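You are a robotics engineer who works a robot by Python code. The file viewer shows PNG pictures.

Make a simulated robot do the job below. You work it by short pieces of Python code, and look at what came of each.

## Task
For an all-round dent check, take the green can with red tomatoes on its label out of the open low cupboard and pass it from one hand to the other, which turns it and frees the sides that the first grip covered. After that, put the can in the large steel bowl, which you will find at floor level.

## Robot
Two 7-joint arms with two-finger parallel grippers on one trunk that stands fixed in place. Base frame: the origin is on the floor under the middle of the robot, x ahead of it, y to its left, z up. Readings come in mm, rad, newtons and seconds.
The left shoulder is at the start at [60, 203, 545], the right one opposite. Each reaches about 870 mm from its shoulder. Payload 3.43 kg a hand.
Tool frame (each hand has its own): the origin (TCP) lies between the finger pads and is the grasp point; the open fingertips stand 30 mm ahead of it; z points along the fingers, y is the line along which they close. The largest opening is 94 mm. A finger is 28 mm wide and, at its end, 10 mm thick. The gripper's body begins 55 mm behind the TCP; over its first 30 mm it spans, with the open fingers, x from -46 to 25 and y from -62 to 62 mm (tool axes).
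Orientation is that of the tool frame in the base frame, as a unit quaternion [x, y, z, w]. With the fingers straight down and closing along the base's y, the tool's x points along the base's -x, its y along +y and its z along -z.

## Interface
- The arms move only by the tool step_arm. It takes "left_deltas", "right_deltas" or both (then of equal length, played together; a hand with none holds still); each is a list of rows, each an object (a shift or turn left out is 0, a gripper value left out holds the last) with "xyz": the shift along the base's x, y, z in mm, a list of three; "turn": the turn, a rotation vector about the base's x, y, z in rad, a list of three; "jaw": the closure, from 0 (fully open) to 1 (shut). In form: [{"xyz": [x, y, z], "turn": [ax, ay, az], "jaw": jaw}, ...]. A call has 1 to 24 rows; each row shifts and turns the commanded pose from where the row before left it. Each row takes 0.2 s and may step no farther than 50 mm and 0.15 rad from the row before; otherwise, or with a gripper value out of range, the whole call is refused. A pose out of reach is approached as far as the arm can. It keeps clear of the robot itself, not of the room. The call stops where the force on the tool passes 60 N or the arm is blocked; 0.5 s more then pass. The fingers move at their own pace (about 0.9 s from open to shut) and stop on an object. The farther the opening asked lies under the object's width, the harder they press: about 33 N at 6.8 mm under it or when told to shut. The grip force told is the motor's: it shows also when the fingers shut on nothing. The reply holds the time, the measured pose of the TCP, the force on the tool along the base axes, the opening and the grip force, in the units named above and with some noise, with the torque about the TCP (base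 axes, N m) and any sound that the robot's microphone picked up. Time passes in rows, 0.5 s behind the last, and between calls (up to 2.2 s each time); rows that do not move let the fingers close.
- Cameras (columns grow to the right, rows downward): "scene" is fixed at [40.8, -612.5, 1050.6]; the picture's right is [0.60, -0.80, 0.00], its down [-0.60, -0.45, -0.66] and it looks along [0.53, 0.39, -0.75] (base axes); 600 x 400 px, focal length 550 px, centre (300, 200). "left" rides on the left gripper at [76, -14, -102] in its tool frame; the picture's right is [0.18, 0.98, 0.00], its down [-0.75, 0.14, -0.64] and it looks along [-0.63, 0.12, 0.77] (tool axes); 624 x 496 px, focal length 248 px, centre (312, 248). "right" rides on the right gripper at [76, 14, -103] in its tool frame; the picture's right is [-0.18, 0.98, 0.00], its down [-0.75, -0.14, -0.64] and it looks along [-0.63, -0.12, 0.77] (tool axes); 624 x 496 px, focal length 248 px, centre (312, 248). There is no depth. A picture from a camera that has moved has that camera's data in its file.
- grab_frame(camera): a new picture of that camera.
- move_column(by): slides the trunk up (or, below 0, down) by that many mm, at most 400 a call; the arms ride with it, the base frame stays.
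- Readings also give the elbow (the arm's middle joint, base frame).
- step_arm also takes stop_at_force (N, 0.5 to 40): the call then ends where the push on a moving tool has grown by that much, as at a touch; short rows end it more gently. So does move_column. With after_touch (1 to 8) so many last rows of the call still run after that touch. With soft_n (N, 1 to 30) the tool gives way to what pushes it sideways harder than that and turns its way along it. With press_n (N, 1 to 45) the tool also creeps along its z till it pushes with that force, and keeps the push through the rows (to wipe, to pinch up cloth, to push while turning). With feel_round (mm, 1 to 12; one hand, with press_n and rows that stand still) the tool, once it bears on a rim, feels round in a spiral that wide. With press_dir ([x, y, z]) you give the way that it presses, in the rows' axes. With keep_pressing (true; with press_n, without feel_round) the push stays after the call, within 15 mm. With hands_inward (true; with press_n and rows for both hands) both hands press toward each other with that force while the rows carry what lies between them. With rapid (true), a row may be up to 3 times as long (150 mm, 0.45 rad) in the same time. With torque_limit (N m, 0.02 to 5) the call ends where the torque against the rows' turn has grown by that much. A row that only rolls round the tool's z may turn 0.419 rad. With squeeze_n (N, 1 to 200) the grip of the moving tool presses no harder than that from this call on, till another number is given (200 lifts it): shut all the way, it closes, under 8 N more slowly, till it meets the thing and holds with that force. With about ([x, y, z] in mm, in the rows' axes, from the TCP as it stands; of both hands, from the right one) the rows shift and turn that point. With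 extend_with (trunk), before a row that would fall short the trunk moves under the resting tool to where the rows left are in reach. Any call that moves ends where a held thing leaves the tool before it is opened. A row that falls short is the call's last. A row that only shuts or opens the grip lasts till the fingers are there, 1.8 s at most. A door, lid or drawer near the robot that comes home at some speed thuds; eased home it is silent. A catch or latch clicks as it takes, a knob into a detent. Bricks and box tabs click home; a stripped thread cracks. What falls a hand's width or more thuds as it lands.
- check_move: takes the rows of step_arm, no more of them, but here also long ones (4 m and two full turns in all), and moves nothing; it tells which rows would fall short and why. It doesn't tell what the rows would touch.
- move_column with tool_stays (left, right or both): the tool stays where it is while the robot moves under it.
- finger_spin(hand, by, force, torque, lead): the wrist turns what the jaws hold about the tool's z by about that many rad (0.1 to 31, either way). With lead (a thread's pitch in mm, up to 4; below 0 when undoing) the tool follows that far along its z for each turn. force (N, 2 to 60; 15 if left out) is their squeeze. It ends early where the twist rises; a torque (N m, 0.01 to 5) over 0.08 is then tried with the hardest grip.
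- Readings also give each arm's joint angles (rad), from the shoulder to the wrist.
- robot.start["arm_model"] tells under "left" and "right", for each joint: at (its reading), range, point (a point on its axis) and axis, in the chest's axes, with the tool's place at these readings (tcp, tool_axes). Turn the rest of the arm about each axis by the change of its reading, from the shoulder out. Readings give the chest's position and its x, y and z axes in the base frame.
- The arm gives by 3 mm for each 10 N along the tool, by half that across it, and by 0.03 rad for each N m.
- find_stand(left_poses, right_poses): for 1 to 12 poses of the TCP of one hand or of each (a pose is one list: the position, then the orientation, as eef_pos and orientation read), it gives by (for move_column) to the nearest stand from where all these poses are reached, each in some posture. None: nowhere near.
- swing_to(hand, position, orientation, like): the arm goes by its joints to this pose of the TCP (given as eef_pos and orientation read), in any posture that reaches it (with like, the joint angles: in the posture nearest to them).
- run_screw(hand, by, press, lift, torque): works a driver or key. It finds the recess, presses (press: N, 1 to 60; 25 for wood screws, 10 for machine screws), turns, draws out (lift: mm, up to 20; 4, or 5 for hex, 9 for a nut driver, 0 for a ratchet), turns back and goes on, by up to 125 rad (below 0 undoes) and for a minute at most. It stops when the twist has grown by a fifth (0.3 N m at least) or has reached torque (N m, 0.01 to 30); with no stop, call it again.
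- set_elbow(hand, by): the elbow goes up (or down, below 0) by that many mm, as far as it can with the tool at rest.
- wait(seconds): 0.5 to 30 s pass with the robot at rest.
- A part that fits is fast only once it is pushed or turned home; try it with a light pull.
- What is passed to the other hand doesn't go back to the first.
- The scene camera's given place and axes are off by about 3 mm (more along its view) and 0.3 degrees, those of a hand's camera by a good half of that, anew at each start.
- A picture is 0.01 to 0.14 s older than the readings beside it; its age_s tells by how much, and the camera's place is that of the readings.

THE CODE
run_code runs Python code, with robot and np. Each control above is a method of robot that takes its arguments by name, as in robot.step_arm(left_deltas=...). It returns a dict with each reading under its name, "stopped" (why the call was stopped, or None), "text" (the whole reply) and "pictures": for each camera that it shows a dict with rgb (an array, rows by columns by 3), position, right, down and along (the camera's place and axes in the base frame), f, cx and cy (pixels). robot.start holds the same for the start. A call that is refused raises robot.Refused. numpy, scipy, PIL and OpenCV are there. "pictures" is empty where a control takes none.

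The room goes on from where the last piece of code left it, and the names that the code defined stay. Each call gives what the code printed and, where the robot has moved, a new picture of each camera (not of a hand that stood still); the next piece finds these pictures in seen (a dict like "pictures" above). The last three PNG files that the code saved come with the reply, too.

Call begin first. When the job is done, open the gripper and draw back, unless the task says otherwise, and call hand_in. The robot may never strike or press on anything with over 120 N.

Request:
begin()

```text
The code runs in /workdir/runs/start0.
time_s: 0.0
left_eef_pos: [443.5, -79.0, 656.4]
left_orientation: [0.0, 1.0, 0.001, -0.001]
left_ft_force: [-0.7, 0.8, 0.2]
left_wrist_torque: [0.03, 0.01, -0.01]
left_finger_gap: 94.0
left_gripper_force: 0.1
left_joint angles: [-0.834, 0.592, -0.098, 1.29, -0.201, 1.503, 0.784]
left_elbow: [212.0, 141.3, 851.2]
right_eef_pos: [414.4, -453.1, 677.5]
right_orientation: [0.0, 1.0, 0.001, 0.0]
right_ft_force: [0.8, -0.5, -0.8]
right_wrist_torque: [-0.02, 0.01, -0.02]
right_finger_gap: 94.1
right_gripper_force: 0.1
right_joint angles: [0.024, 0.072, -0.321, 1.414, -0.305, 1.538, -0.351]
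right_elbow: [118.7, -330.5, 861.6]
trunk travel left (down, up): [-100.0, 150.0]
chest position: [1.1, -1.4, 544.0]
chest axes: [[1.0, 0.0, -0.002], [0.0, 1.0, 0.0014], [0.002, -0.0014, 1.0]]
at 0 s; pictures: scene, right, left
```

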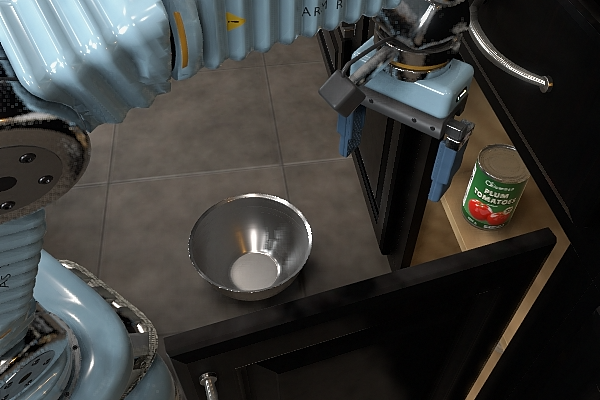

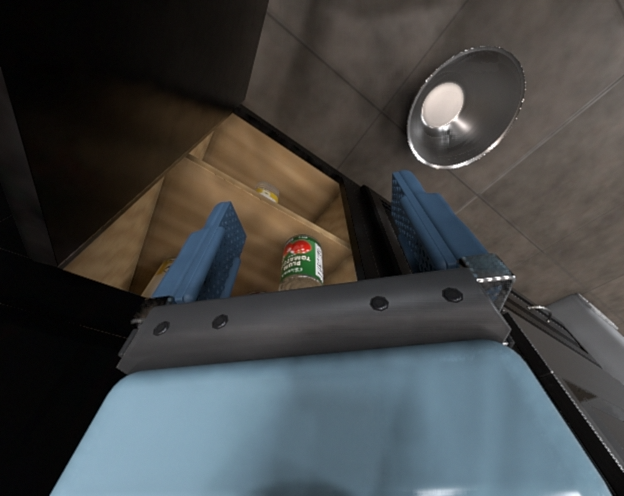

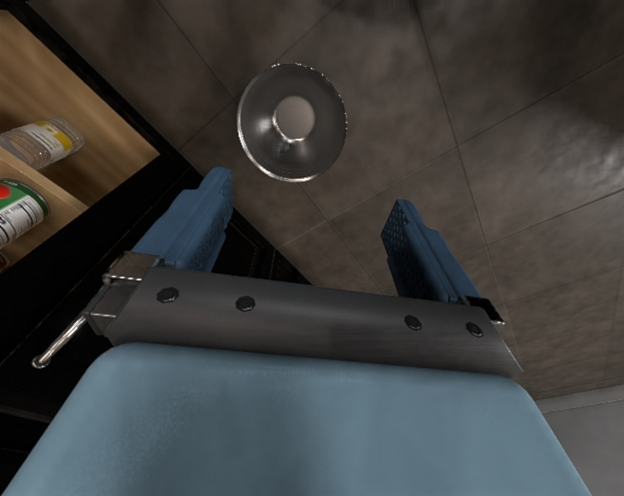

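```python
from PIL import Image
import json
S=robot.start
print(S.keys())
print(json.dumps(S['arm_model'],default=lambda o:o.tolist()))
for k,p in S['pictures'].items():
    print(k,{a:b for a,b in p.items() if a!='rgb'})
    im=Image.fromarray(p['rgb']); im.resize((im.width*2,im.height*2),Image.LANCZOS).save(f'{k}0.png')
```

```text
dict_keys(['stopped', 'text', 'time_s', 'left_eef_pos', 'left_orientation', 'left_ft_force', 'left_wrist_torque', 'left_finger_gap', 'left_gripper_force', 'left_joint angles', 'left_elbow', 'right_eef_pos', 'right_orientation', 'right_ft_force', 'right_wrist_torque', 'right_finger_gap', 'right_gripper_force', 'right_joint angles', 'right_elbow', 'trunk travel left (down, up)', 'chest position', 'chest axes', 'pictures', 'arm_model'])
{"left": {"at": [-0.83357, 0.59236, -0.09844, 1.29015, -0.20071, 1.50273, 0.78313], "range": [[-2.25147, 2.25147], [-1.46608, 2.05949], [-2.56563, 2.56563], [0.03491, 2.56563], [-2.86234, 2.86234], [-2.00713, 2.00713], [-3.00197, 3.00197]], "point": [[59.2, 147.9, -151.1], [58.9, 203.6, 0.9], [97.3, 193.1, 95.8], [210.0, 142.8, 305.2], [288.4, 74.9, 334.4], [440.8, -76.8, 320.5], [441.0, -76.9, 250.5]], "axis": [[-0.0019, 0.3443, 0.9389], [0.7408, 0.6311, -0.2299], [-0.3734, 0.1025, -0.922], [0.6824, 0.7036, -0.1982], [-0.7073, 0.704, 0.0643], [0.7055, 0.7087, 0.0008], [-0.0031, 0.0021, 1.0]], "slides": [false, false, false, false, false, false, false], "tcp": [441.4, -77.2, 115.5], "tool_axes": [[-1.0, 0.0, -0.0031], [0.0, 1.0, -0.0021], [0.0031, -0.0021, -1.0]]}, "right": {"at": [0.02356, 0.07138, -0.32097, 1.41407, -0.30613, 1.53851, -0.35151], "range": [[-2.25147, 2.25147], [-1.46608, 2.05949], [-2.56563, 2.56563], [0.03491, 2.56563], [-2.86234, 2.86234], [-2.00713, 2.00713], [-3.00197, 3.00197]], "point":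 [[59.2, -146.7, -150.7], [58.9, -202.0, 1.5], [66.0, -237.3, 98.0], [117.0, -330.2, 316.6], [209.3, -375.8, 348.5], [411.5, -449.9, 342.3], [411.7, -450.0, 272.3]], "axis": [[0.0019, 0.3415, -0.9399], [0.0229, 0.9396, 0.3415], [0.0694, -0.3423, 0.9371], [0.3364, 0.8923, 0.301], [0.9385, -0.3441, -0.0287], [0.3442, 0.9389, -0.0003], [0.0033, -0.0016, -1.0]], "slides": [false, false, false, false, false, false, false], "tcp": [412.2, -450.2, 137.3], "tool_axes": [[-1.0, -0.0001, -0.0033], [-0.0001, 1.0, -0.0016], [0.0033, -0.0016, -1.0]]}}
scene {'position': array([  40.8, -612.5, 1050.6]), 'right': array([ 0.5988, -0.8009,  0.    ]), 'down': array([-0.6026, -0.4505, -0.6588]), 'along': array([ 0.5276,  0.3944, -0.7524]), 'f': 549.5, 'cx': 300.0, 'cy': 200.0, 'age_s': 0.035}
right {'position': array([ 339.8, -437.9,  780.8]), 'right': array([1.850e-01, 9.827e-01, 1.000e-04]), 'down': array([ 0.7538, -0.142 ,  0.6415]), 'along': array([ 0.6305, -0.1186, -0.7671]), 'f': 248.5, 'cx': 312.0, 'cy': 248.0, 'age_s': 0.042}
left {'position': array([367.4, -94.1, 759. ]), 'right': array([-1.842e-01,  9.829e-01,  8.000e-04]), 'down': array([0.755 , 0.141 , 0.6404]), 'along': array([ 0.6293,  0.1185, -0.7681]), 'f': 248.5, 'cx': 312.0, 'cy': 248.0, 'age_s': 0.039}
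at 0 s; pictures: scene0.png, right0.png, left0.png
```

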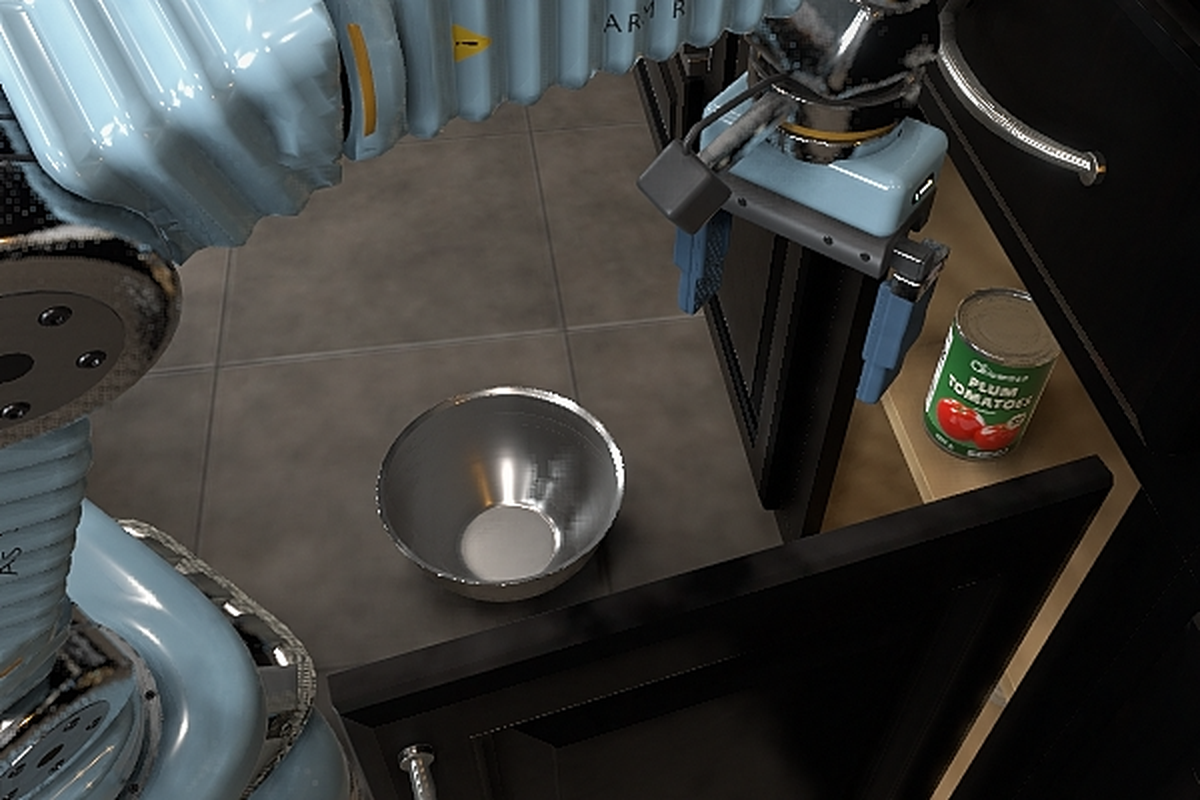

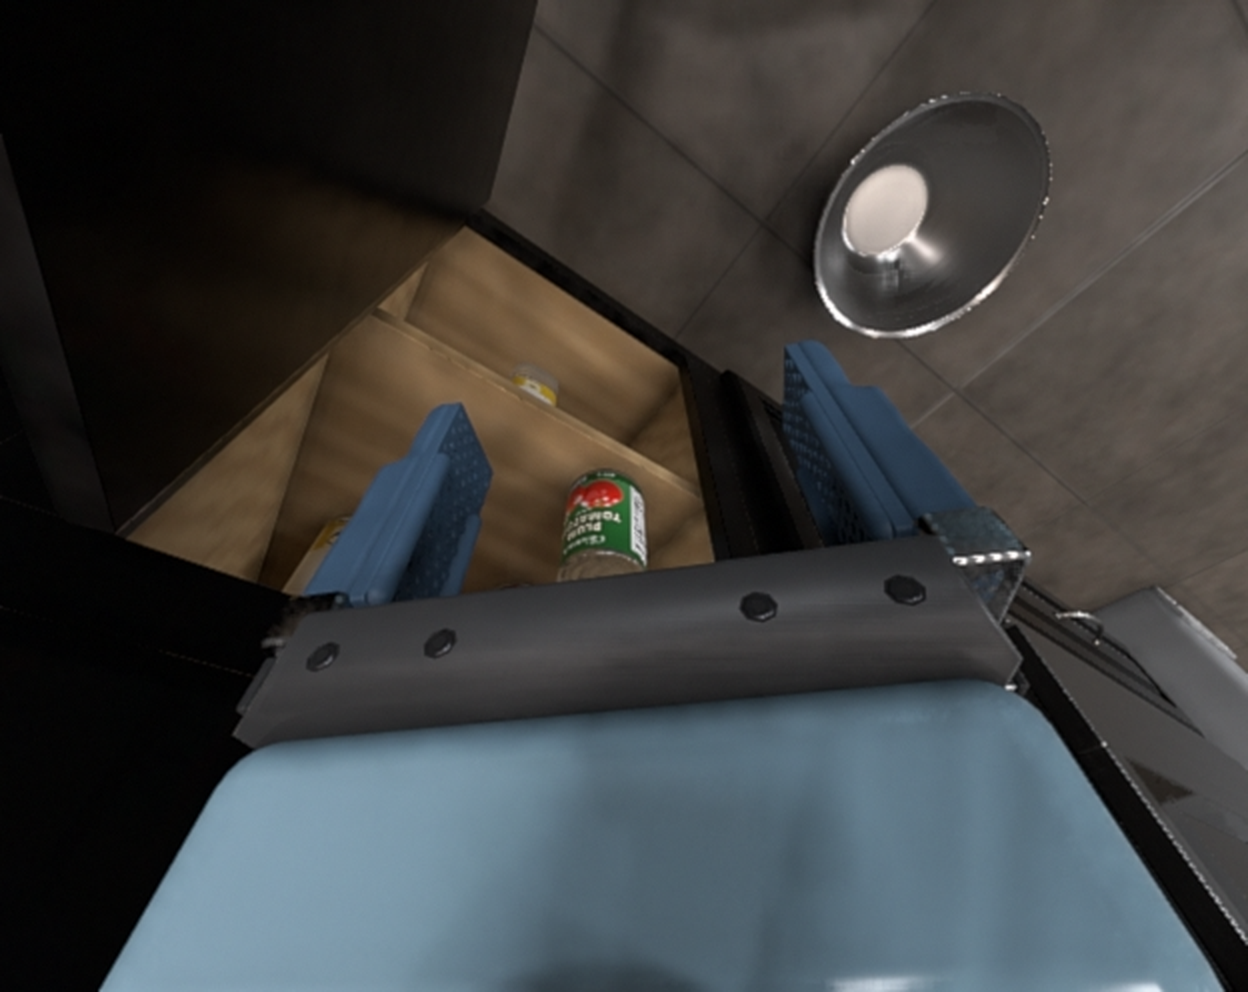

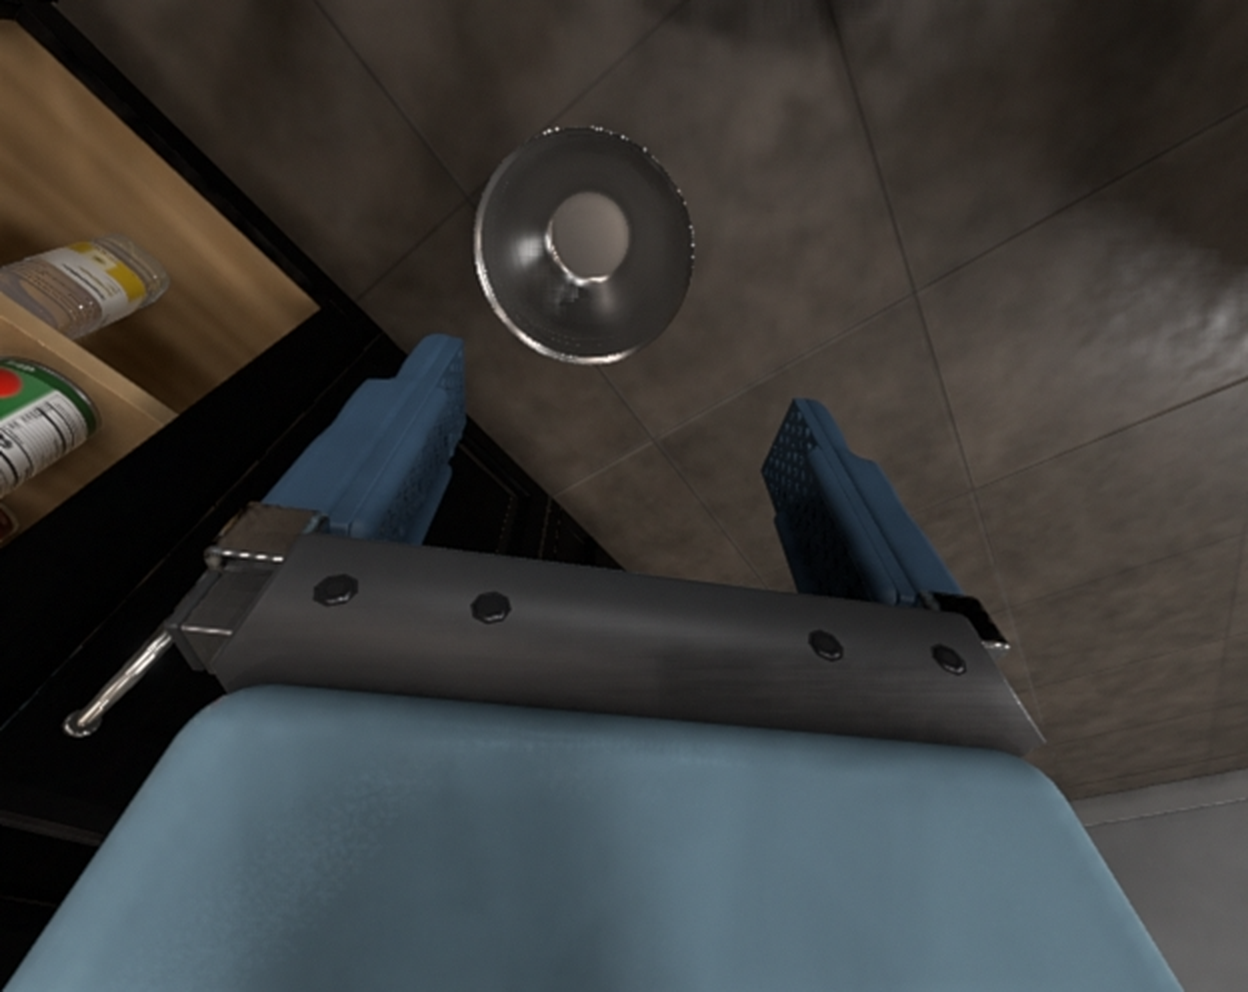

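```python
from scipy.spatial.transform import Rotation as Rot
np.set_printoptions(precision=3,suppress=True,linewidth=150)
def ray(p,u,v):
    d=p['along']+(u-p['cx'])/p['f']*p['right']+(v-p['cy'])/p['f']*p['down']
    return np.array(p['position'],float),d/np.linalg.norm(d)
def tri(*obs):
    A=np.zeros((3,3));b=np.zeros(3);rs=[]
    for p,u,v in obs:
        o,d=ray(p,u,v);M=np.eye(3)-np.outer(d,d);A+=M;b+=M@o;rs.append((o,M))
    x=np.linalg.solve(A,b)
    return x,[round(float(np.linalg.norm(M@(x-o))),1) for o,M in rs]
def onz(p,u,v,z):
    o,d=ray(p,u,v);return o+d*(z-o[2])/d[2]
def proj(p,X):
    d=np.array(X)-p['position'];z=d@p['along']
    return np.array([p['cx']+p['f']*(d@p['right'])/z,p['cy']+p['f']*(d@p['down'])/z])
P0=S['pictures'];sc,rc,lc=P0['scene'],P0['right'],P0['left']
print('bowl bottom',tri((sc,255,271),(rc,443,105),(lc,295,118)))
print('can top',tri((sc,503,163),(rc,301,290)))
print('cab bottom left corner',tri((rc,340,182),(lc,160,154)))
print('shelf left corner',tri((rc,351,250),(lc,89,207)))
print('tile',tri((sc,282,164),(rc,480,195),(lc,328,220)))
print('tile',tri((sc,109,182),(lc,457,146)))
def crop(p,box,s,name,gamma=1.0):
    a=(255*(p['rgb']/255.)**gamma).astype(np.uint8)
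    im=Image.fromarray(a).crop(box);im.resize((im.width*s,im.height*s),Image.LANCZOS).save(name)
crop(sc,(0,0,600,400),2,'a.png',0.45)
crop(rc,(0,0,624,496),2,'b.png',0.45)
crop(lc,(0,0,624,496),2,'c.png',0.45)
```

```text
bowl bottom (array([ 538.976, -110.307,    5.989]), [1.9, 1.5, 3.1])
can top (array([ 645.065, -513.972,  510.612]), [1.5, 1.5])
cab bottom left corner (array([ 643.37 , -417.77 ,  148.897]), [0.5, 0.5])
shelf left corner (array([ 652.918, -420.255,  405.056]), [11.4, 11.4])
tile (array([849.481,  55.16 ,   2.571]), [2.3, 2.8, 2.4])
tile (array([521.387, 363.783,  13.728]), [1.0, 1.0])
at 0 s; pictures: a.png, b.png, c.png
```

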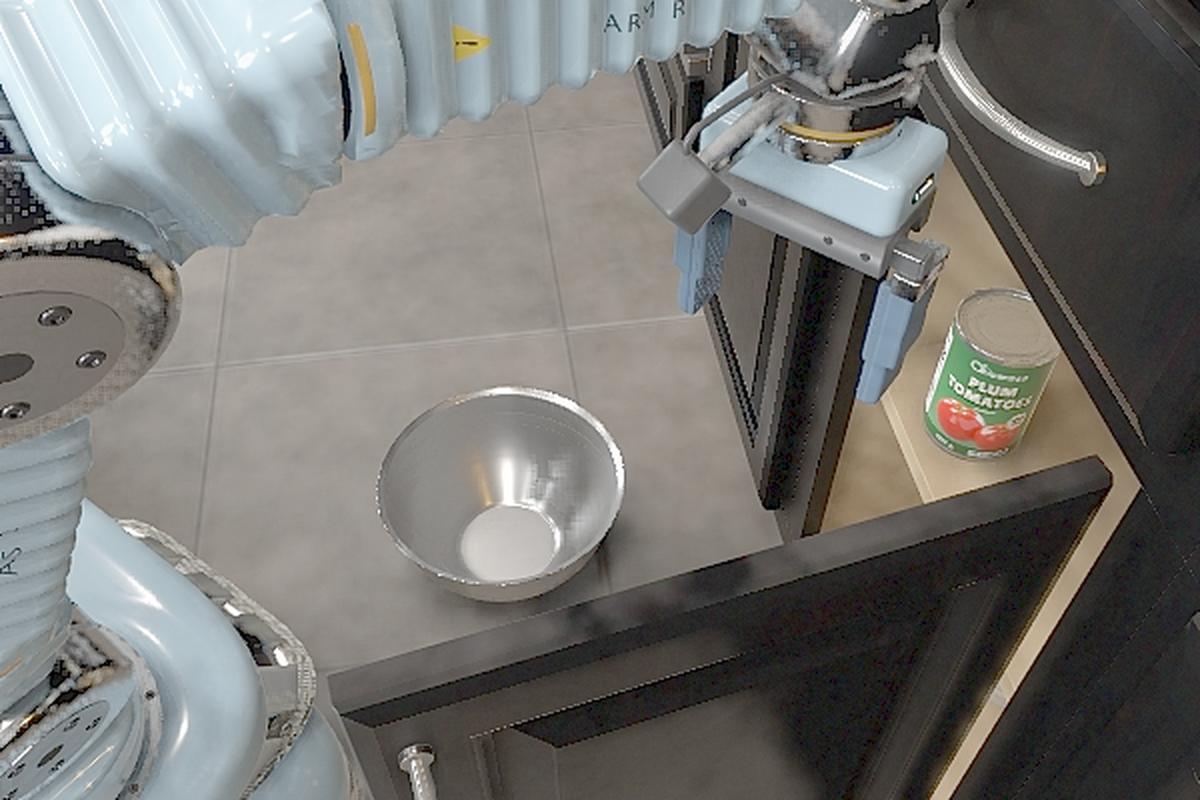

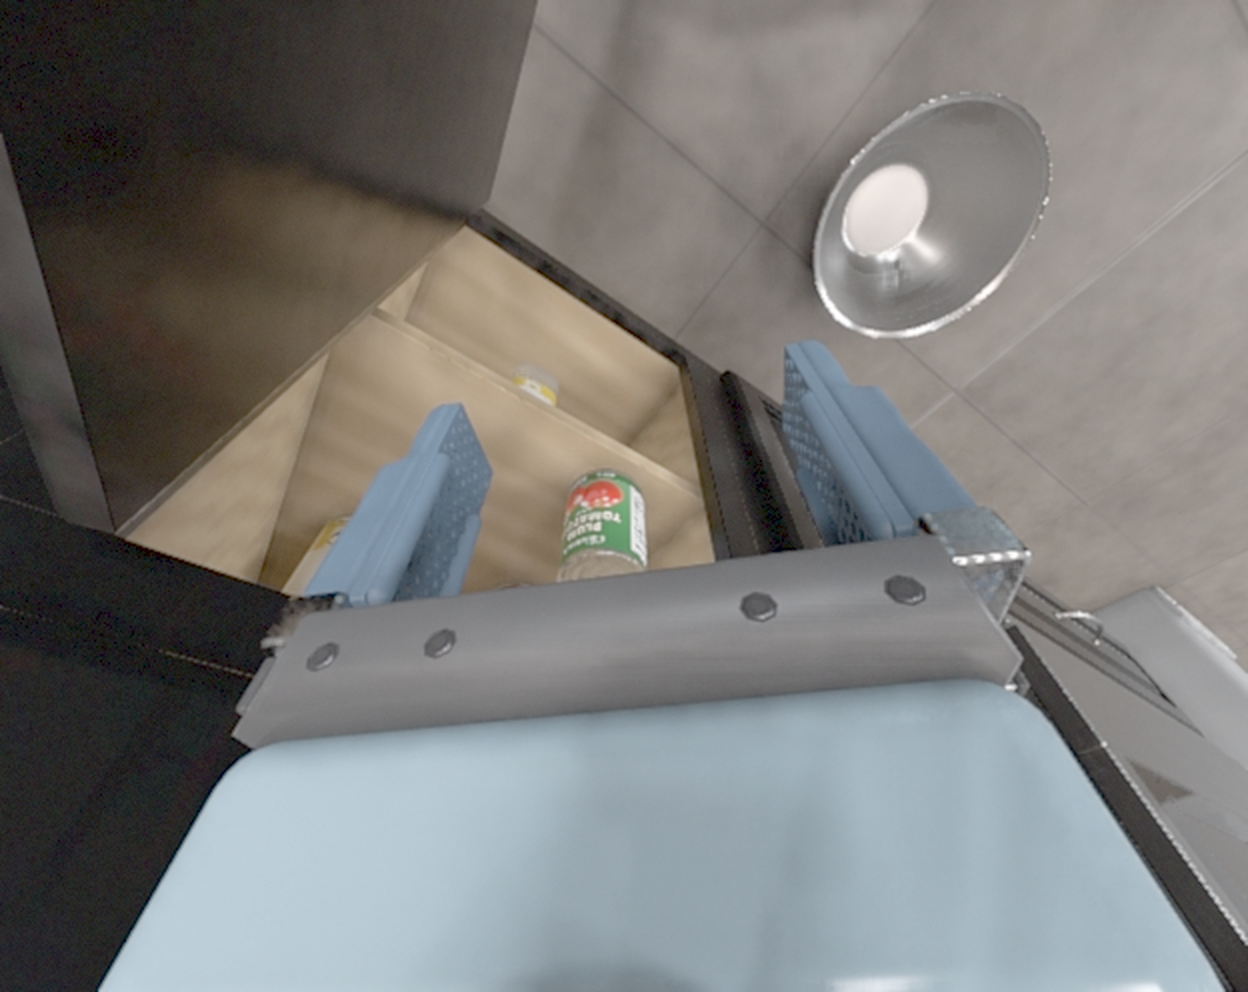

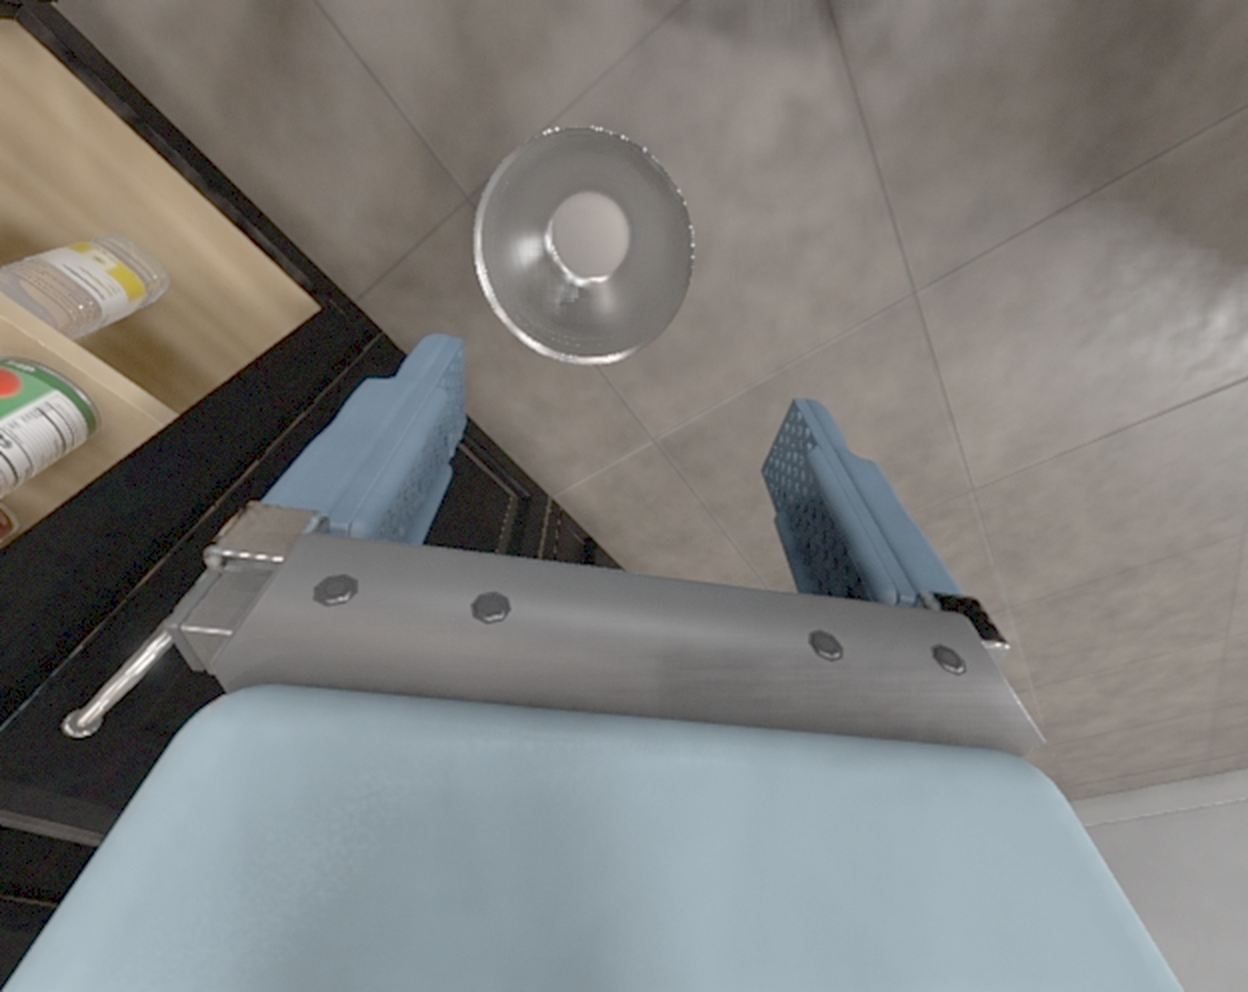

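```python
print('bottom right corner',tri((rc,233,113),(lc,8,9)))
print('hinge top inner', tri((sc,549,228),(rc,58,266)))
print('tile line',onz(sc,282,164,0),onz(sc,303,295,0),onz(sc,263,50,0))
for z in (650,680,700,720):
    print(z,'door top',onz(sc,549,228,z),onz(sc,163,338,z),onz(sc,556,242,z),onz(sc,171,355,z), onz(rc,58,266,z),onz(rc,0,70,z))
print('door bottom',onz(rc,243,104,130),onz(rc,268,0,130))
print('shelf edge',onz(sc,443,200,405),onz(sc,463,250,405),onz(rc,186,157,405),onz(rc,350,250,405),onz(lc,89,207,405),onz(lc,0,150,405))
crop(sc,(430,120,570,260),6,'a.png',0.7)
crop(rc,(240,200,380,310),6,'b.png',0.7)
```

```text
bottom right corner (array([ 428.963, -640.797,  139.251]), [4.1, 4.1])
hinge top inner (array([ 413.577, -608.555,  671.194]), [1.4, 1.4])
tile line [851.761  54.308   0.   ] [ 558.267 -233.949    0.   ] [1236.746  435.787    0.   ]
650 door top [ 432.36  -608.155  650.   ] [ 139.864 -402.591  650.   ] [ 420.318 -619.065  650.   ] [ 133.474 -418.08   650.   ] [ 429.816 -643.579  650.   ] [ 324.689 -571.256  650.   ]
680 door top [ 403.037 -608.48   680.   ] [ 132.445 -418.31   680.   ] [ 391.897 -618.573  680.   ] [ 126.534 -432.64   680.   ] [ 409.17  -596.405  680.   ] [ 328.155 -540.669  680.   ]
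700 door top [ 383.489 -608.697  700.   ] [ 127.499 -428.79   700.   ] [ 372.95  -618.245  700.   ] [ 121.907 -442.346  700.   ] [ 395.406 -564.956  700.   ] [ 330.466 -520.279  700.   ]
720 door top [ 363.94  -608.914  720.   ] [ 122.553 -439.27   720.   ] [ 354.002 -617.918  720.   ] [ 117.28  -452.053  720.   ] [ 381.642 -533.506  720.   ] [ 332.776 -499.888  720.   ]
door bottom [ 421.13  -614.578  130.   ] [ 268.335 -507.675  130.   ]
shelf edge [ 627.22  -452.922  405.   ] [ 557.69  -520.442  405.   ] [ 437.553 -649.741  405.   ] [ 667.725 -422.842  405.   ] [ 638.637 -412.608  405.   ] [ 562.416 -499.906  405.   ]
at 0 s; pictures: a.png, b.png
```

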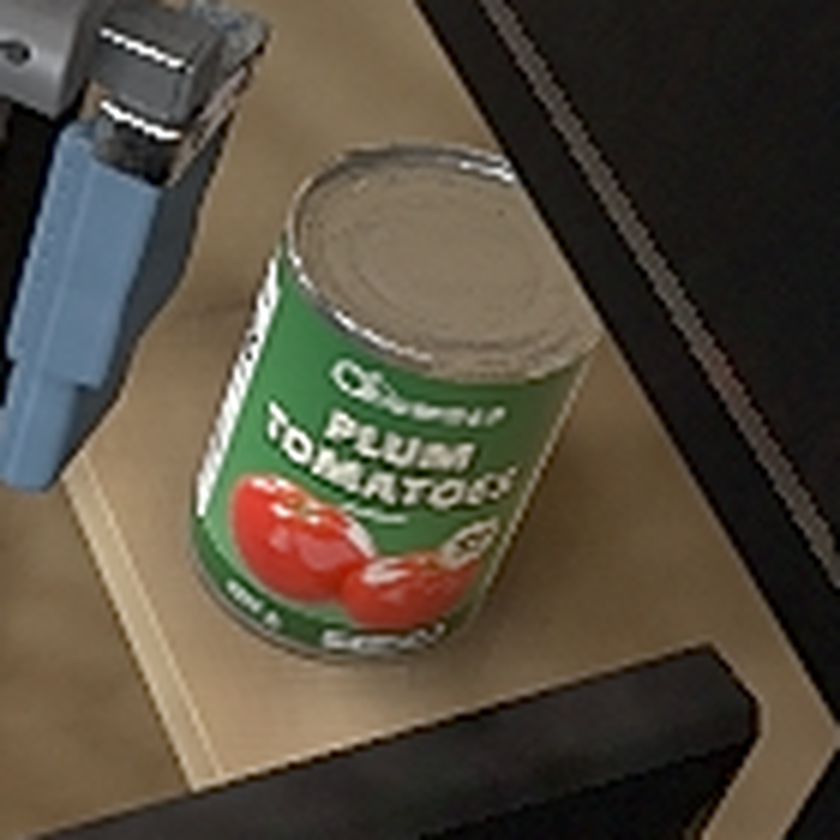

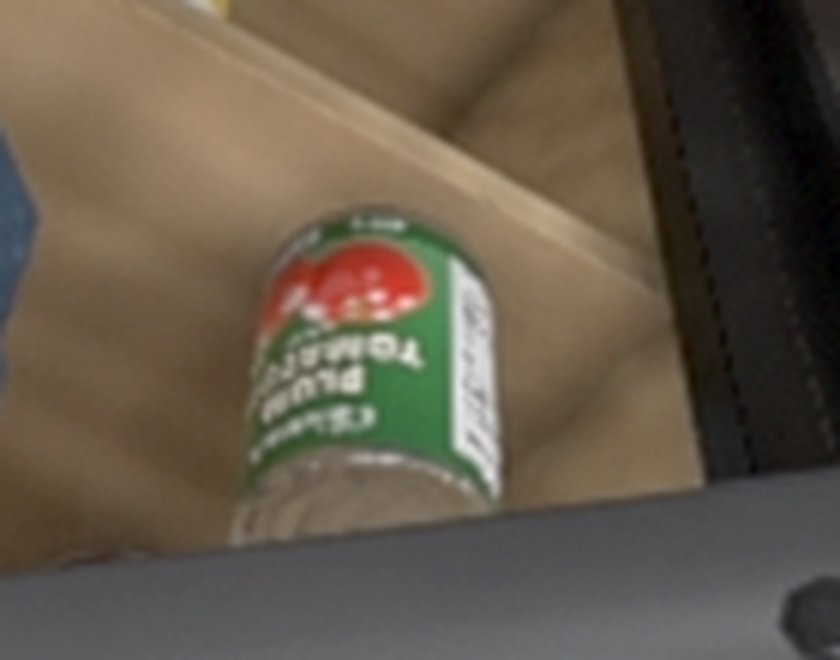

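```python
AM=S['arm_model']
last=S
def chest(r=None):
    r=r or last
    return np.array(r['chest position'],float),np.array(r['chest axes'],float).T
def fk(hand,q,r=None,dz=0):
    m=AM[hand];R=np.eye(3);t=np.zeros(3);pts=[]
    for i in range(7):
        p=np.array(m['point'][i]);a=np.array(m['axis'][i]);a=a/np.linalg.norm(a)
        pts.append(R@p+t)
        Ri=Rot.from_rotvec(a*(q[i]-m['at'][i])).as_matrix()
        t=R@(p-Ri@p)+t;R=R@Ri
    tcp=R@np.array(m['tcp'])+t;Rt=R@np.array(m['tool_axes']).T
    c,C=chest(r);c=c+[0,0,dz]
    return C@tcp+c,C@Rt,np.array([C@p+c for p in pts])
for h in('left','right'):
    p,R,pts=fk(h,S[h+'_joint angles']);print(p,S[h+'_eef_pos']);print(pts)
def Rtool(heading,pitch,roll=0):
    # heading deg about z, pitch deg below horizontal; roll 0 = camera underneath
    h,p=np.radians(heading),np.radians(pitch)
    z=np.array([np.cos(h)*np.cos(p),np.sin(h)*np.cos(p),-np.sin(p)]);y=np.array([-np.sin(h),np.cos(h),0]);x=np.cross(y,z)
    return np.c_[x,y,z]@Rot.from_rotvec([0,0,np.radians(roll)]).as_matrix()
print(Rtool(0,90))
def pose(h,r=None):
    r=r or last
    return np.array(r[h+'_eef_pos'],float),Rot.from_quat(r[h+'_orientation']).as_matrix()
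def rows_between(p0,R0,p1,R1,step=30,ang=0.1,n=None):
    d=np.array(p1,float)-p0;rv=Rot.from_matrix(R1@R0.T).as_rotvec()
    n=n or max(1,int(np.ceil(max(np.linalg.norm(d)/step,np.linalg.norm(rv)/ang))))
    return [{'xyz':(d/n).tolist(),'turn':(rv/n).tolist()} for _ in range(n)]
from scipy.optimize import least_squares
def ik(hand,p,R,q0,dz=0,w=0.02):
    lo,hi=np.array(AM[hand]['range']).T;q0=np.clip(np.array(q0,float),lo+1e-3,hi-1e-3)
    def f(q):
        a,B,_=fk(hand,q,dz=dz)
        return np.r_[(a-p)/100,Rot.from_matrix(B@R.T).as_rotvec()*3,w*(q-q0)]
    s=least_squares(f,q0,bounds=(lo,hi));return s.x,np.linalg.norm(s.fun[:6])
U=np.array([0.70,0.714,0]);U/=np.linalg.norm(U);N=np.array([U[1],-U[0],0]);C0=np.array([643,-418,0.])
def cab(p):
    p=np.array(p);return np.array([(p-C0)@U,(p-C0)@N,p[2]])
can=np.array([645,-514,440.])
q=S['right_joint angles'];p0,R0=pose('right')
way=[(np.array([430,-380,560.]),Rtool(-32,50)),(can-150*Rtool(-32,0)[:,2],Rtool(-32,0)),(can,Rtool(-32,0))]
for p1,R1 in way:
    for s in np.linspace(0.2,1,5):
        p=p0+(p1-p0)*s;R=Rot.from_rotvec(Rot.from_matrix(R1@R0.T).as_rotvec()*s).as_matrix()@R0
        q,e=ik('right',p,R,q);pts=fk('right',q)[2];print(q,round(e,3),pts[3],pts[5])
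    p0,R0=p1,R1
```

```text
[442.519 -78.922 658.803] [443.5, -79.0, 656.4]
[[ 59.998 146.712 392.989]
 [ 60.002 202.199 545.067]
 [ 98.553 191.579 639.893]
 [211.566 140.994 849.056]
 [289.964  73.014 878.075]
 [442.237 -78.781 863.805]
 [442.328 -78.792 793.804]]
[ 413.804 -451.704  679.601] [414.4, -453.1, 677.5]
[[  59.999 -147.889  392.976]
 [  60.003 -203.402  545.099]
 [  67.36  -238.84   641.53 ]
 [ 118.938 -332.061  859.858]
 [ 211.312 -377.728  891.448]
 [ 413.476 -451.87   884.603]
 [ 413.549 -451.811  814.602]]
[[-1.  0.  0.]
 [ 0.  1.  0.]
 [-0.  0. -1.]]
[ 0.005 -0.024 -0.297  1.625 -0.35   1.299 -0.165] 0.0 [  86.762 -331.462  864.449] [ 390.194 -429.403  856.974]
[-0.    -0.104 -0.259  1.822 -0.436  1.067  0.05 ] 0.0 [  59.446 -330.472  865.961] [ 367.722 -402.575  827.411]
[ 0.019 -0.16  -0.205  2.007 -0.58   0.844  0.32 ] 0.0 [  40.455 -328.148  866.278] [ 347.772 -373.447  794.008]
[ 0.07  -0.184 -0.123  2.178 -0.833  0.649  0.705] 0.0 [  32.404 -323.721  867.373] [ 331.071 -342.475  757.079]
[ 0.108 -0.17  -0.046  2.331 -1.282  0.546  1.299] 0.0 [  37.962 -320.814  868.869] [ 318.242 -310.168  717.054]
[ 0.096 -0.085 -0.114  2.424 -1.979  0.522  1.96 ] 0.001 [  66.449 -326.205  867.553] [ 314.382 -307.647  667.792]
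[ 0.162  0.054 -0.124  2.483 -2.542  0.713  2.492] 0.0 [ 113.268 -332.699  860.605] [ 314.547 -307.683  614.471]
[ 0.241  0.24  -0.123  2.492 -2.829  1.018  2.747] 0.0 [ 172.407 -345.008  839.059] [ 319.291 -310.606  558.055]
[-0.073  0.51  -0.486  2.436 -2.862  1.296  3.002] 0.168 [ 256.523 -303.31   810.615] [ 337.945 -300.79   502.255]
[ 0.106  0.697 -0.327  2.326 -2.862  1.57   3.002] 0.272 [ 304.118 -321.415  758.595] [ 358.396 -301.023  444.971]
[ 0.097  0.716 -0.356  2.225 -2.862  1.482  3.002] 0.287 [ 308.655 -319.142  754.565] [ 384.88  -316.03   444.885]
[ 0.095  0.742 -0.379  2.12  -2.862  1.397  3.002] 0.297 [ 314.344 -317.875  748.34 ] [ 411.15  -331.478  444.752]
[ 0.1    0.773 -0.397  2.01  -2.862  1.314  3.002] 0.303 [ 320.891 -317.565  740.045] [ 437.189 -347.35   444.563]
[ 0.111  0.809 -0.411  1.894 -2.862  1.232  3.002] 0.304 [ 328.043 -318.179  729.71 ] [ 462.981 -363.643  444.321]
[ 0.127  0.85  -0.422  1.772 -2.862  1.149  3.002] 0.3 [ 335.572 -319.701  717.252] [ 488.506 -380.364  444.025]
at 0 s; pictures: none, as the robot has not moved
```

```python
def show(r):
    global last
    last=r
    print('stopped',r['stopped'])
    for h in('left','right'):
        if h+'_eef_pos' in r:
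            R=Rot.from_quat(r[h+'_orientation']).as_matrix()
            print(h,r[h+'_eef_pos'],'z',R[:,2],'y',R[:,1],'F',r[h+'_ft_force'],'gap',r[h+'_finger_gap'],r[h+'_gripper_force'],'\n   q',r[h+'_joint angles'],'elb',r[h+'_elbow'])
def go(h,p,R=None,step=30,ang=0.1,check=True,**kw):
    p0,R0=pose(h);R=R0 if R is None else R
    rows=rows_between(p0,R0,p,R,step,ang)
    assert len(rows)<=24
    if check: print('check:',robot.check_move(**{h+'_deltas':rows})['text'][:400])
    r=robot.step_arm(**{h+'_deltas':rows},**kw);show(r);return r
p0,R0=pose('left')
rows=rows_between(p0,R0,[520,-40,600],Rtool(-70,55))
c=robot.check_move(left_deltas=rows);print(c)
```

```text
{'stopped': None, 'text': 'every row is in reach', 'every row is in reach': '', 'pictures': {}}
at 0 s; pictures: scene
```

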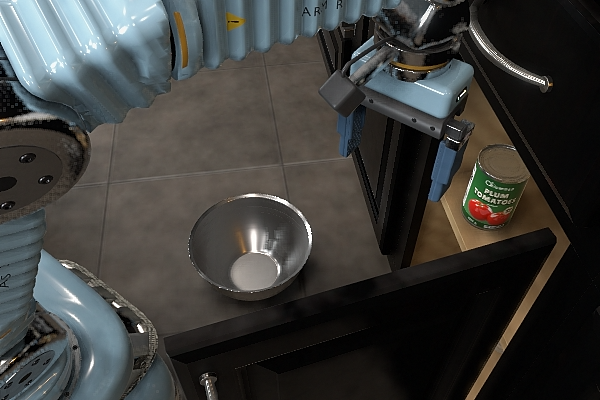

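```python
r=go('left',[520,-40,600],Rtool(-70,55),check=False)
```

```text
stopped None
left [521.1, -38.3, 603.3] z [ 0.193 -0.542 -0.818] y [ 0.94   0.341 -0.004] F [0.5, 0.4, 0.0] gap 94.0 0.1 
   q [-0.225, 0.433, 0.288, 1.684, -0.002, 0.756, -0.789] elb [230.4, 259.5, 841.0]
right [414.5, -452.9, 677.7] z [-0.002  0.002 -1.   ] y [0.    1.    0.002] F [0.8, -0.5, -0.2] gap 94.1 0.0 
   q [0.024, 0.073, -0.321, 1.412, -0.304, 1.539, -0.353] elb [118.4, -333.4, 859.7]
at 4 s; pictures: scene, left
```

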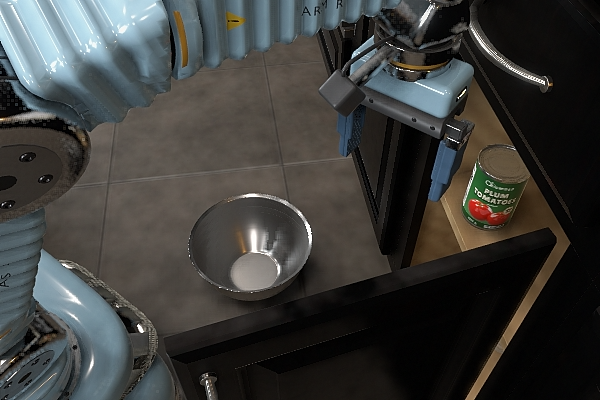

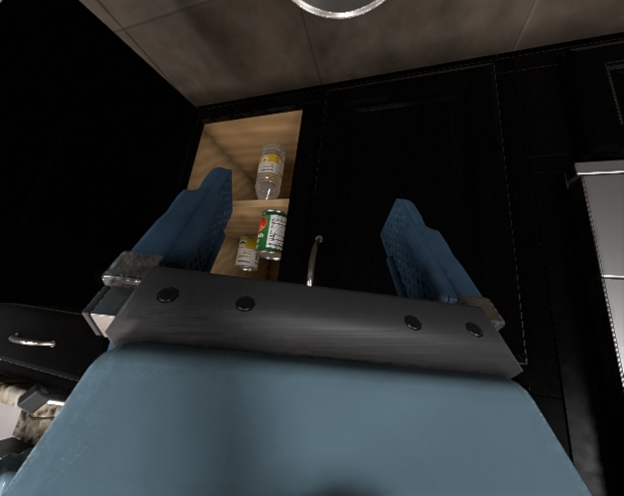

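```python
L1=seen['left']
crop(L1,(200,120,340,300),5,'a.png',0.7)
print('can top',tri((sc,503,163),(L1,269,257)))
D0=np.array([414,-609.]);D1=np.array([135,-410.]);dd=(D1-D0)/np.linalg.norm(D1-D0);dn=np.array([dd[1],-dd[0]])
def doord(p):
    s=np.clip((p[:2]-D0)@dd,0,345);z=np.clip(p[2],120,675)
    return np.linalg.norm(p-np.r_[D0+s*dd,z])
def report(h,q,dz=0):
    p,R,pts=fk(h,q,dz=dz)
    seg=[pts[1]+(pts[3]-pts[1])*s for s in np.linspace(0,1,6)]+[pts[3]+(pts[5]-pts[3])*s for s in np.linspace(0,1,6)]+[pts[5]+(p-pts[5])*s for s in np.linspace(0,1,6)]
    z=R[:,2]
    print(np.round(q,2),'tcp',p.round(),'cab',cab(p).round(),'hd %.0f pit %.0f'%(np.degrees(np.arctan2(z[1],z[0])),-np.degrees(np.arcsin(z[2]))),'elb',pts[3].round(),'wr',pts[5].round(),'door %.0f'%min(doord(x) for x in seg))
q0=np.array(last['right_joint angles'])
for dz in (0,-100):
  for hd in(-25,-32):
    for back in(150,0):
        q,e=ik('right',can-back*Rtool(hd,0)[:,2],Rtool(hd,0),[0.1,0.6,-0.3,2.2,0,-1.4,0],dz=dz);print(dz,round(e,3),end=' ');report('right',q,dz)
q1,e=ik('right',np.array([470,-400,520.]),Rtool(-30,30),[0.1,0.3,-0.3,2.3,0,-0.6,0]);print(e)
for s in np.linspace(0,1,9): report('right',q0+(q1-q0)*s)
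```

```text
can top (array([ 644.182, -514.169,  512.661]), [2.4, 2.4])
0 0.0 [ 0.23  0.66 -0.43  2.34 -0.12 -1.57 -0.03] tcp [ 509. -451.  440.] cab [-117.  -73.  440.] hd -25 pit 0 elb [ 287. -354.  757.] wr [ 323. -364.  440.] door 131
0 0.0 [ 0.26  0.81 -0.39  1.79 -0.09 -1.17  0.01] tcp [ 645. -514.  440.] cab [-67.  69. 440.] hd -25 pit -0 elb [ 318. -354.  717.] wr [ 459. -427.  440.] door 141
0 0.0 [ 0.16  0.69 -0.37  2.34  0.12 -1.58 -0.08] tcp [ 518. -435.  440.] cab [-99. -78. 440.] hd -32 pit 0 elb [ 300. -335.  756.] wr [ 344. -326.  440.] door 145
0 0.0 [ 0.23  0.82 -0.37  1.79  0.1  -1.17 -0.08] tcp [ 645. -514.  440.] cab [-67.  69. 440.] hd -32 pit -0 elb [ 324. -345.  716.] wr [ 471. -405.  440.] door 148
-100 0.0 [ 0.14  0.31 -0.42  2.4  -0.12 -1.28 -0.14] tcp [ 509. -451.  440.] cab [-117.  -73.  440.] hd -25 pit -0 elb [ 194. -344.  731.] wr [ 323. -364.  440.] door 99
-100 0.0 [ 0.18  0.57 -0.4   1.84 -0.09 -0.97 -0.04] tcp [ 645. -514.  440.] cab [-67.  69. 440.] hd -25 pit -0 elb [ 268. -345.  681.] wr [ 459. -427.  440.] door 129
-100 0.0 [ 0.06  0.35 -0.37  2.4   0.15 -1.33 -0.23] tcp [ 518. -435.  440.] cab [-99. -78. 440.] hd -32 pit -0 elb [ 210. -330.  729.] wr [ 344. -326.  440.] door 114
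-100 0.0 [ 0.13  0.59 -0.4   1.84  0.12 -0.99 -0.16] tcp [ 645. -514.  440.] cab [-67.  69. 440.] hd -32 pit -0 elb [ 275. -335.  681.] wr [ 471. -405.  440.] door 138
0.0005153771095346743
code7:13: RuntimeWarning: invalid value encountered in arcsin
  print(np.round(q,2),'tcp',p.round(),'cab',cab(p).round(),'hd %.0f pit %.0f'%(np.degrees(np.arctan2(z[1],z[0])),-np.degrees(np.arcsin(z[2]))),'elb',pts[3].round(),'wr',pts[5].round(),'door %.0f'%min(doord(x) for x in seg))
[ 0.02  0.07 -0.32  1.41 -0.3   1.54 -0.35] tcp [ 414. -451.  680.] cab [-184. -140.  680.] hd 26 pit nan elb [ 119. -332.  860.] wr [ 414. -451.  885.] door 129
[ 0.02  0.07 -0.32  1.54 -0.19  1.26 -0.39] tcp [ 456. -426.  646.] cab [-137. -128.  646.] hd 18 pit 79 elb [ 118. -331.  860.] wr [ 418. -438.  847.] door 147
[ 0.02  0.06 -0.31  1.68 -0.08  0.99 -0.43] tcp [ 490. -400.  620.] cab [ -94. -121.  620.] hd 17 pit 68 elb [ 116. -331.  861.] wr [ 418. -423.  810.] door 147
[ 0.02  0.06 -0.3   1.81  0.03  0.71 -0.47] tcp [ 516. -379.  599.] cab [ -61. -118.  599.] hd 15 pit 58 elb [ 115. -331.  861.] wr [ 412. -406.  773.] door 148
[ 0.02  0.05 -0.3   1.94  0.14  0.44 -0.51] tcp [ 532. -366.  582.] cab [ -40. -115.  582.] hd 10 pit 50 elb [ 113. -331.  861.] wr [ 402. -388.  738.] door 148
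[ 0.02  0.05 -0.29  2.07  0.25  0.16 -0.55] tcp [ 537. -363.  566.] cab [ -35. -114.  566.] hd 2 pit 43 elb [ 112. -331.  862.] wr [ 387. -370.  705.] door 148
[ 0.02  0.04 -0.29  2.2   0.36 -0.11 -0.59] tcp [ 529. -369.  550.] cab [ -45. -115.  550.] hd -7 pit 37 elb [ 110. -330.  862.] wr [ 367. -350.  674.] door 149
[ 0.02  0.04 -0.28  2.33  0.47 -0.39 -0.62] tcp [ 507. -382.  534.] cab [ -70. -122.  534.] hd -18 pit 33 elb [ 109. -330.  862.] wr [ 344. -331.  647.] door 144
[ 0.02  0.04 -0.27  2.47  0.58 -0.66 -0.66] tcp [ 470. -400.  520.] cab [-108. -136.  520.] hd -30 pit 30 elb [ 107. -330.  863.] wr [ 316. -311.  622.] door 138
at 4 s; pictures: a.png
```

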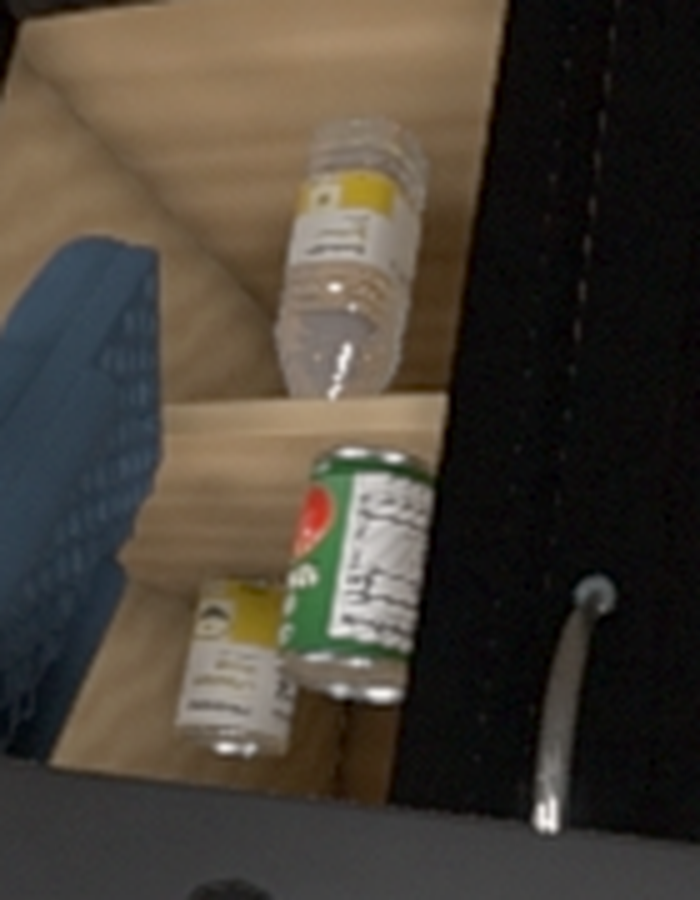

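```python
qa=np.array([0.03,-0.1,-0.3,2.1,0.0,0.5,-0.3]);qb=np.array([0.03,-0.02,-0.3,2.42,0.3,-0.6,-0.35])
for s in np.linspace(0,1,5): report('right',q0+(qa-q0)*s)
for s in np.linspace(0,1,5): report('right',qa+(qb-qa)*s)
pa,Ra,_=fk('right',qa)
r=go('right',pa,Ra,step=20,ang=0.08)
```

```text
[ 0.02  0.07 -0.32  1.41 -0.3   1.54 -0.35] tcp [ 414. -451.  680.] cab [-184. -140.  680.] hd 26 pit nan elb [ 119. -332.  860.] wr [ 414. -451.  885.] door 129
[ 0.03  0.03 -0.32  1.58 -0.23  1.28 -0.34] tcp [ 437. -430.  646.] cab [-153. -138.  646.] hd 16 pit 81 elb [ 105. -332.  862.] wr [ 405. -440.  848.] door 149
[ 0.03 -0.01 -0.31  1.76 -0.15  1.02 -0.33] tcp [ 454. -407.  616.] cab [-124. -143.  616.] hd 16 pit 71 elb [  90. -332.  864.] wr [ 390. -425.  811.] door 152
[ 0.03 -0.06 -0.31  1.93 -0.08  0.76 -0.31] tcp [ 463. -383.  592.] cab [-101. -153.  592.] hd 14 pit 62 elb [  75. -332.  865.] wr [ 371. -407.  774.] door 156
[ 0.03 -0.1  -0.3   2.1   0.    0.5  -0.3 ] tcp [ 465. -363.  572.] cab [ -85. -166.  572.] hd 11 pit 54 elb [  60. -331.  866.] wr [ 348. -386.  739.] door 148
[ 0.03 -0.1  -0.3   2.1   0.    0.5  -0.3 ] tcp [ 465. -363.  572.] cab [ -85. -166.  572.] hd 11 pit 54 elb [  60. -331.  866.] wr [ 348. -386.  739.] door 148
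[ 0.03 -0.08 -0.3   2.18  0.08  0.22 -0.31] tcp [ 487. -364.  566.] cab [ -71. -149.  566.] hd 4 pit 46 elb [  67. -332.  865.] wr [ 344. -373.  713.] door 141
[ 0.03 -0.06 -0.3   2.26  0.15 -0.05 -0.32] tcp [ 499. -372.  562.] cab [ -68. -134.  562.] hd -5 pit 37 elb [  74. -332.  865.] wr [ 337. -359.  687.] door 135
[ 0.03 -0.04 -0.3   2.34  0.22 -0.33 -0.34] tcp [ 501. -387.  561.] cab [ -77. -124.  561.] hd -13 pit 30 elb [  81. -332.  865.] wr [ 328. -346.  663.] door 131
[ 0.03 -0.02 -0.3   2.42  0.3  -0.6  -0.35] tcp [ 490. -405.  561.] cab [ -98. -118.  561.] hd -23 pit 23 elb [  88. -332.  864.] wr [ 316. -332.  641.] door 128
check: every row is in reach
stopped None
left [521.1, -38.4, 603.0] z [ 0.193 -0.542 -0.818] y [ 0.94   0.341 -0.004] F [-0.2, 0.1, -0.7] gap 94.0 0.1 
   q [-0.225, 0.435, 0.286, 1.684, -0.002, 0.756, -0.789] elb [230.4, 259.5, 841.0]
right [465.7, -361.6, 574.1] z [ 0.575  0.11  -0.811] y [0.087 0.977 0.194] F [0.0, 0.0, -0.2] gap 94.1 0.1 
   q [-0.005, -0.11, -0.323, 2.103, -0.03, 0.499, -0.269] elb [54.9, -330.6, 864.2]
at 7 s; pictures: scene, right
```

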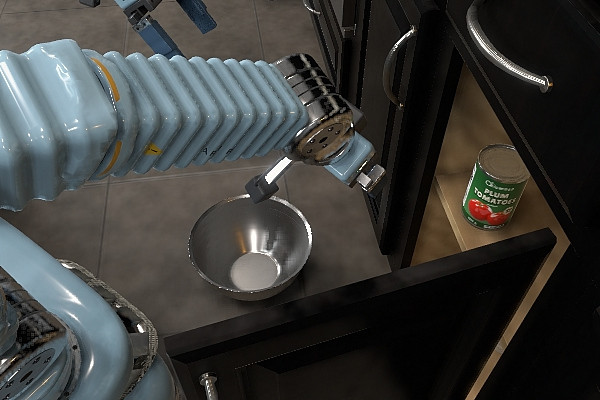

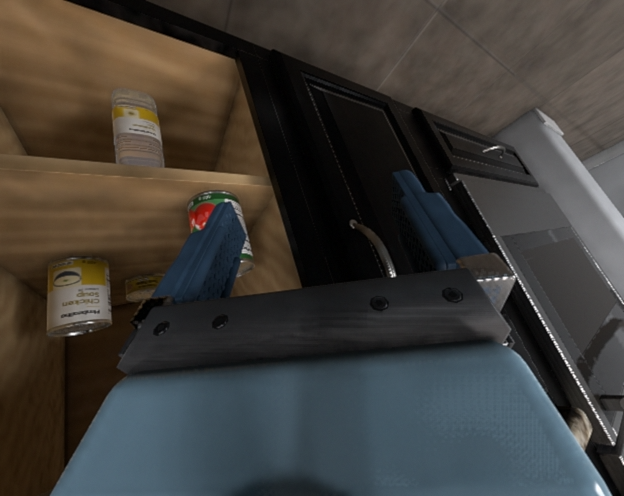

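```python
R1=seen['right'];SC1=seen['scene']
print('handle low',tri((R1,352,224),(L1,319,239),(SC1,400,105)));print(cab(tri((R1,352,224),(L1,319,239),(SC1,400,105))[0]))
pb,Rb,_=fk('right',qb)
r=robot.swing_to(hand='right',position=pb.tolist(),orientation=Rot.from_matrix(Rb).as_quat().tolist(),like=qb.tolist());show(r)
```

```text
handle low (array([ 681.053, -330.97 ,  499.546]), [0.6, 0.6, 0.8])
[ 88.786 -33.755 499.546]
stopped None
left [521.2, -38.3, 603.0] z [ 0.193 -0.542 -0.818] y [ 0.94   0.341 -0.004] F [0.1, 0.1, 0.2] gap 94.0 0.1 
   q [-0.225, 0.435, 0.286, 1.684, -0.002, 0.756, -0.789] elb [230.4, 259.5, 841.0]
right [490.7, -404.5, 561.4] z [ 0.851 -0.352 -0.389] y [0.446 0.876 0.183] F [-0.8, 0.3, 0.5] gap 94.1 0.0 
   q [0.108, -0.03, -0.22, 2.423, 0.304, -0.599, -0.351] elb [85.0, -328.2, 865.1]
at 8 s; pictures: scene, right
```

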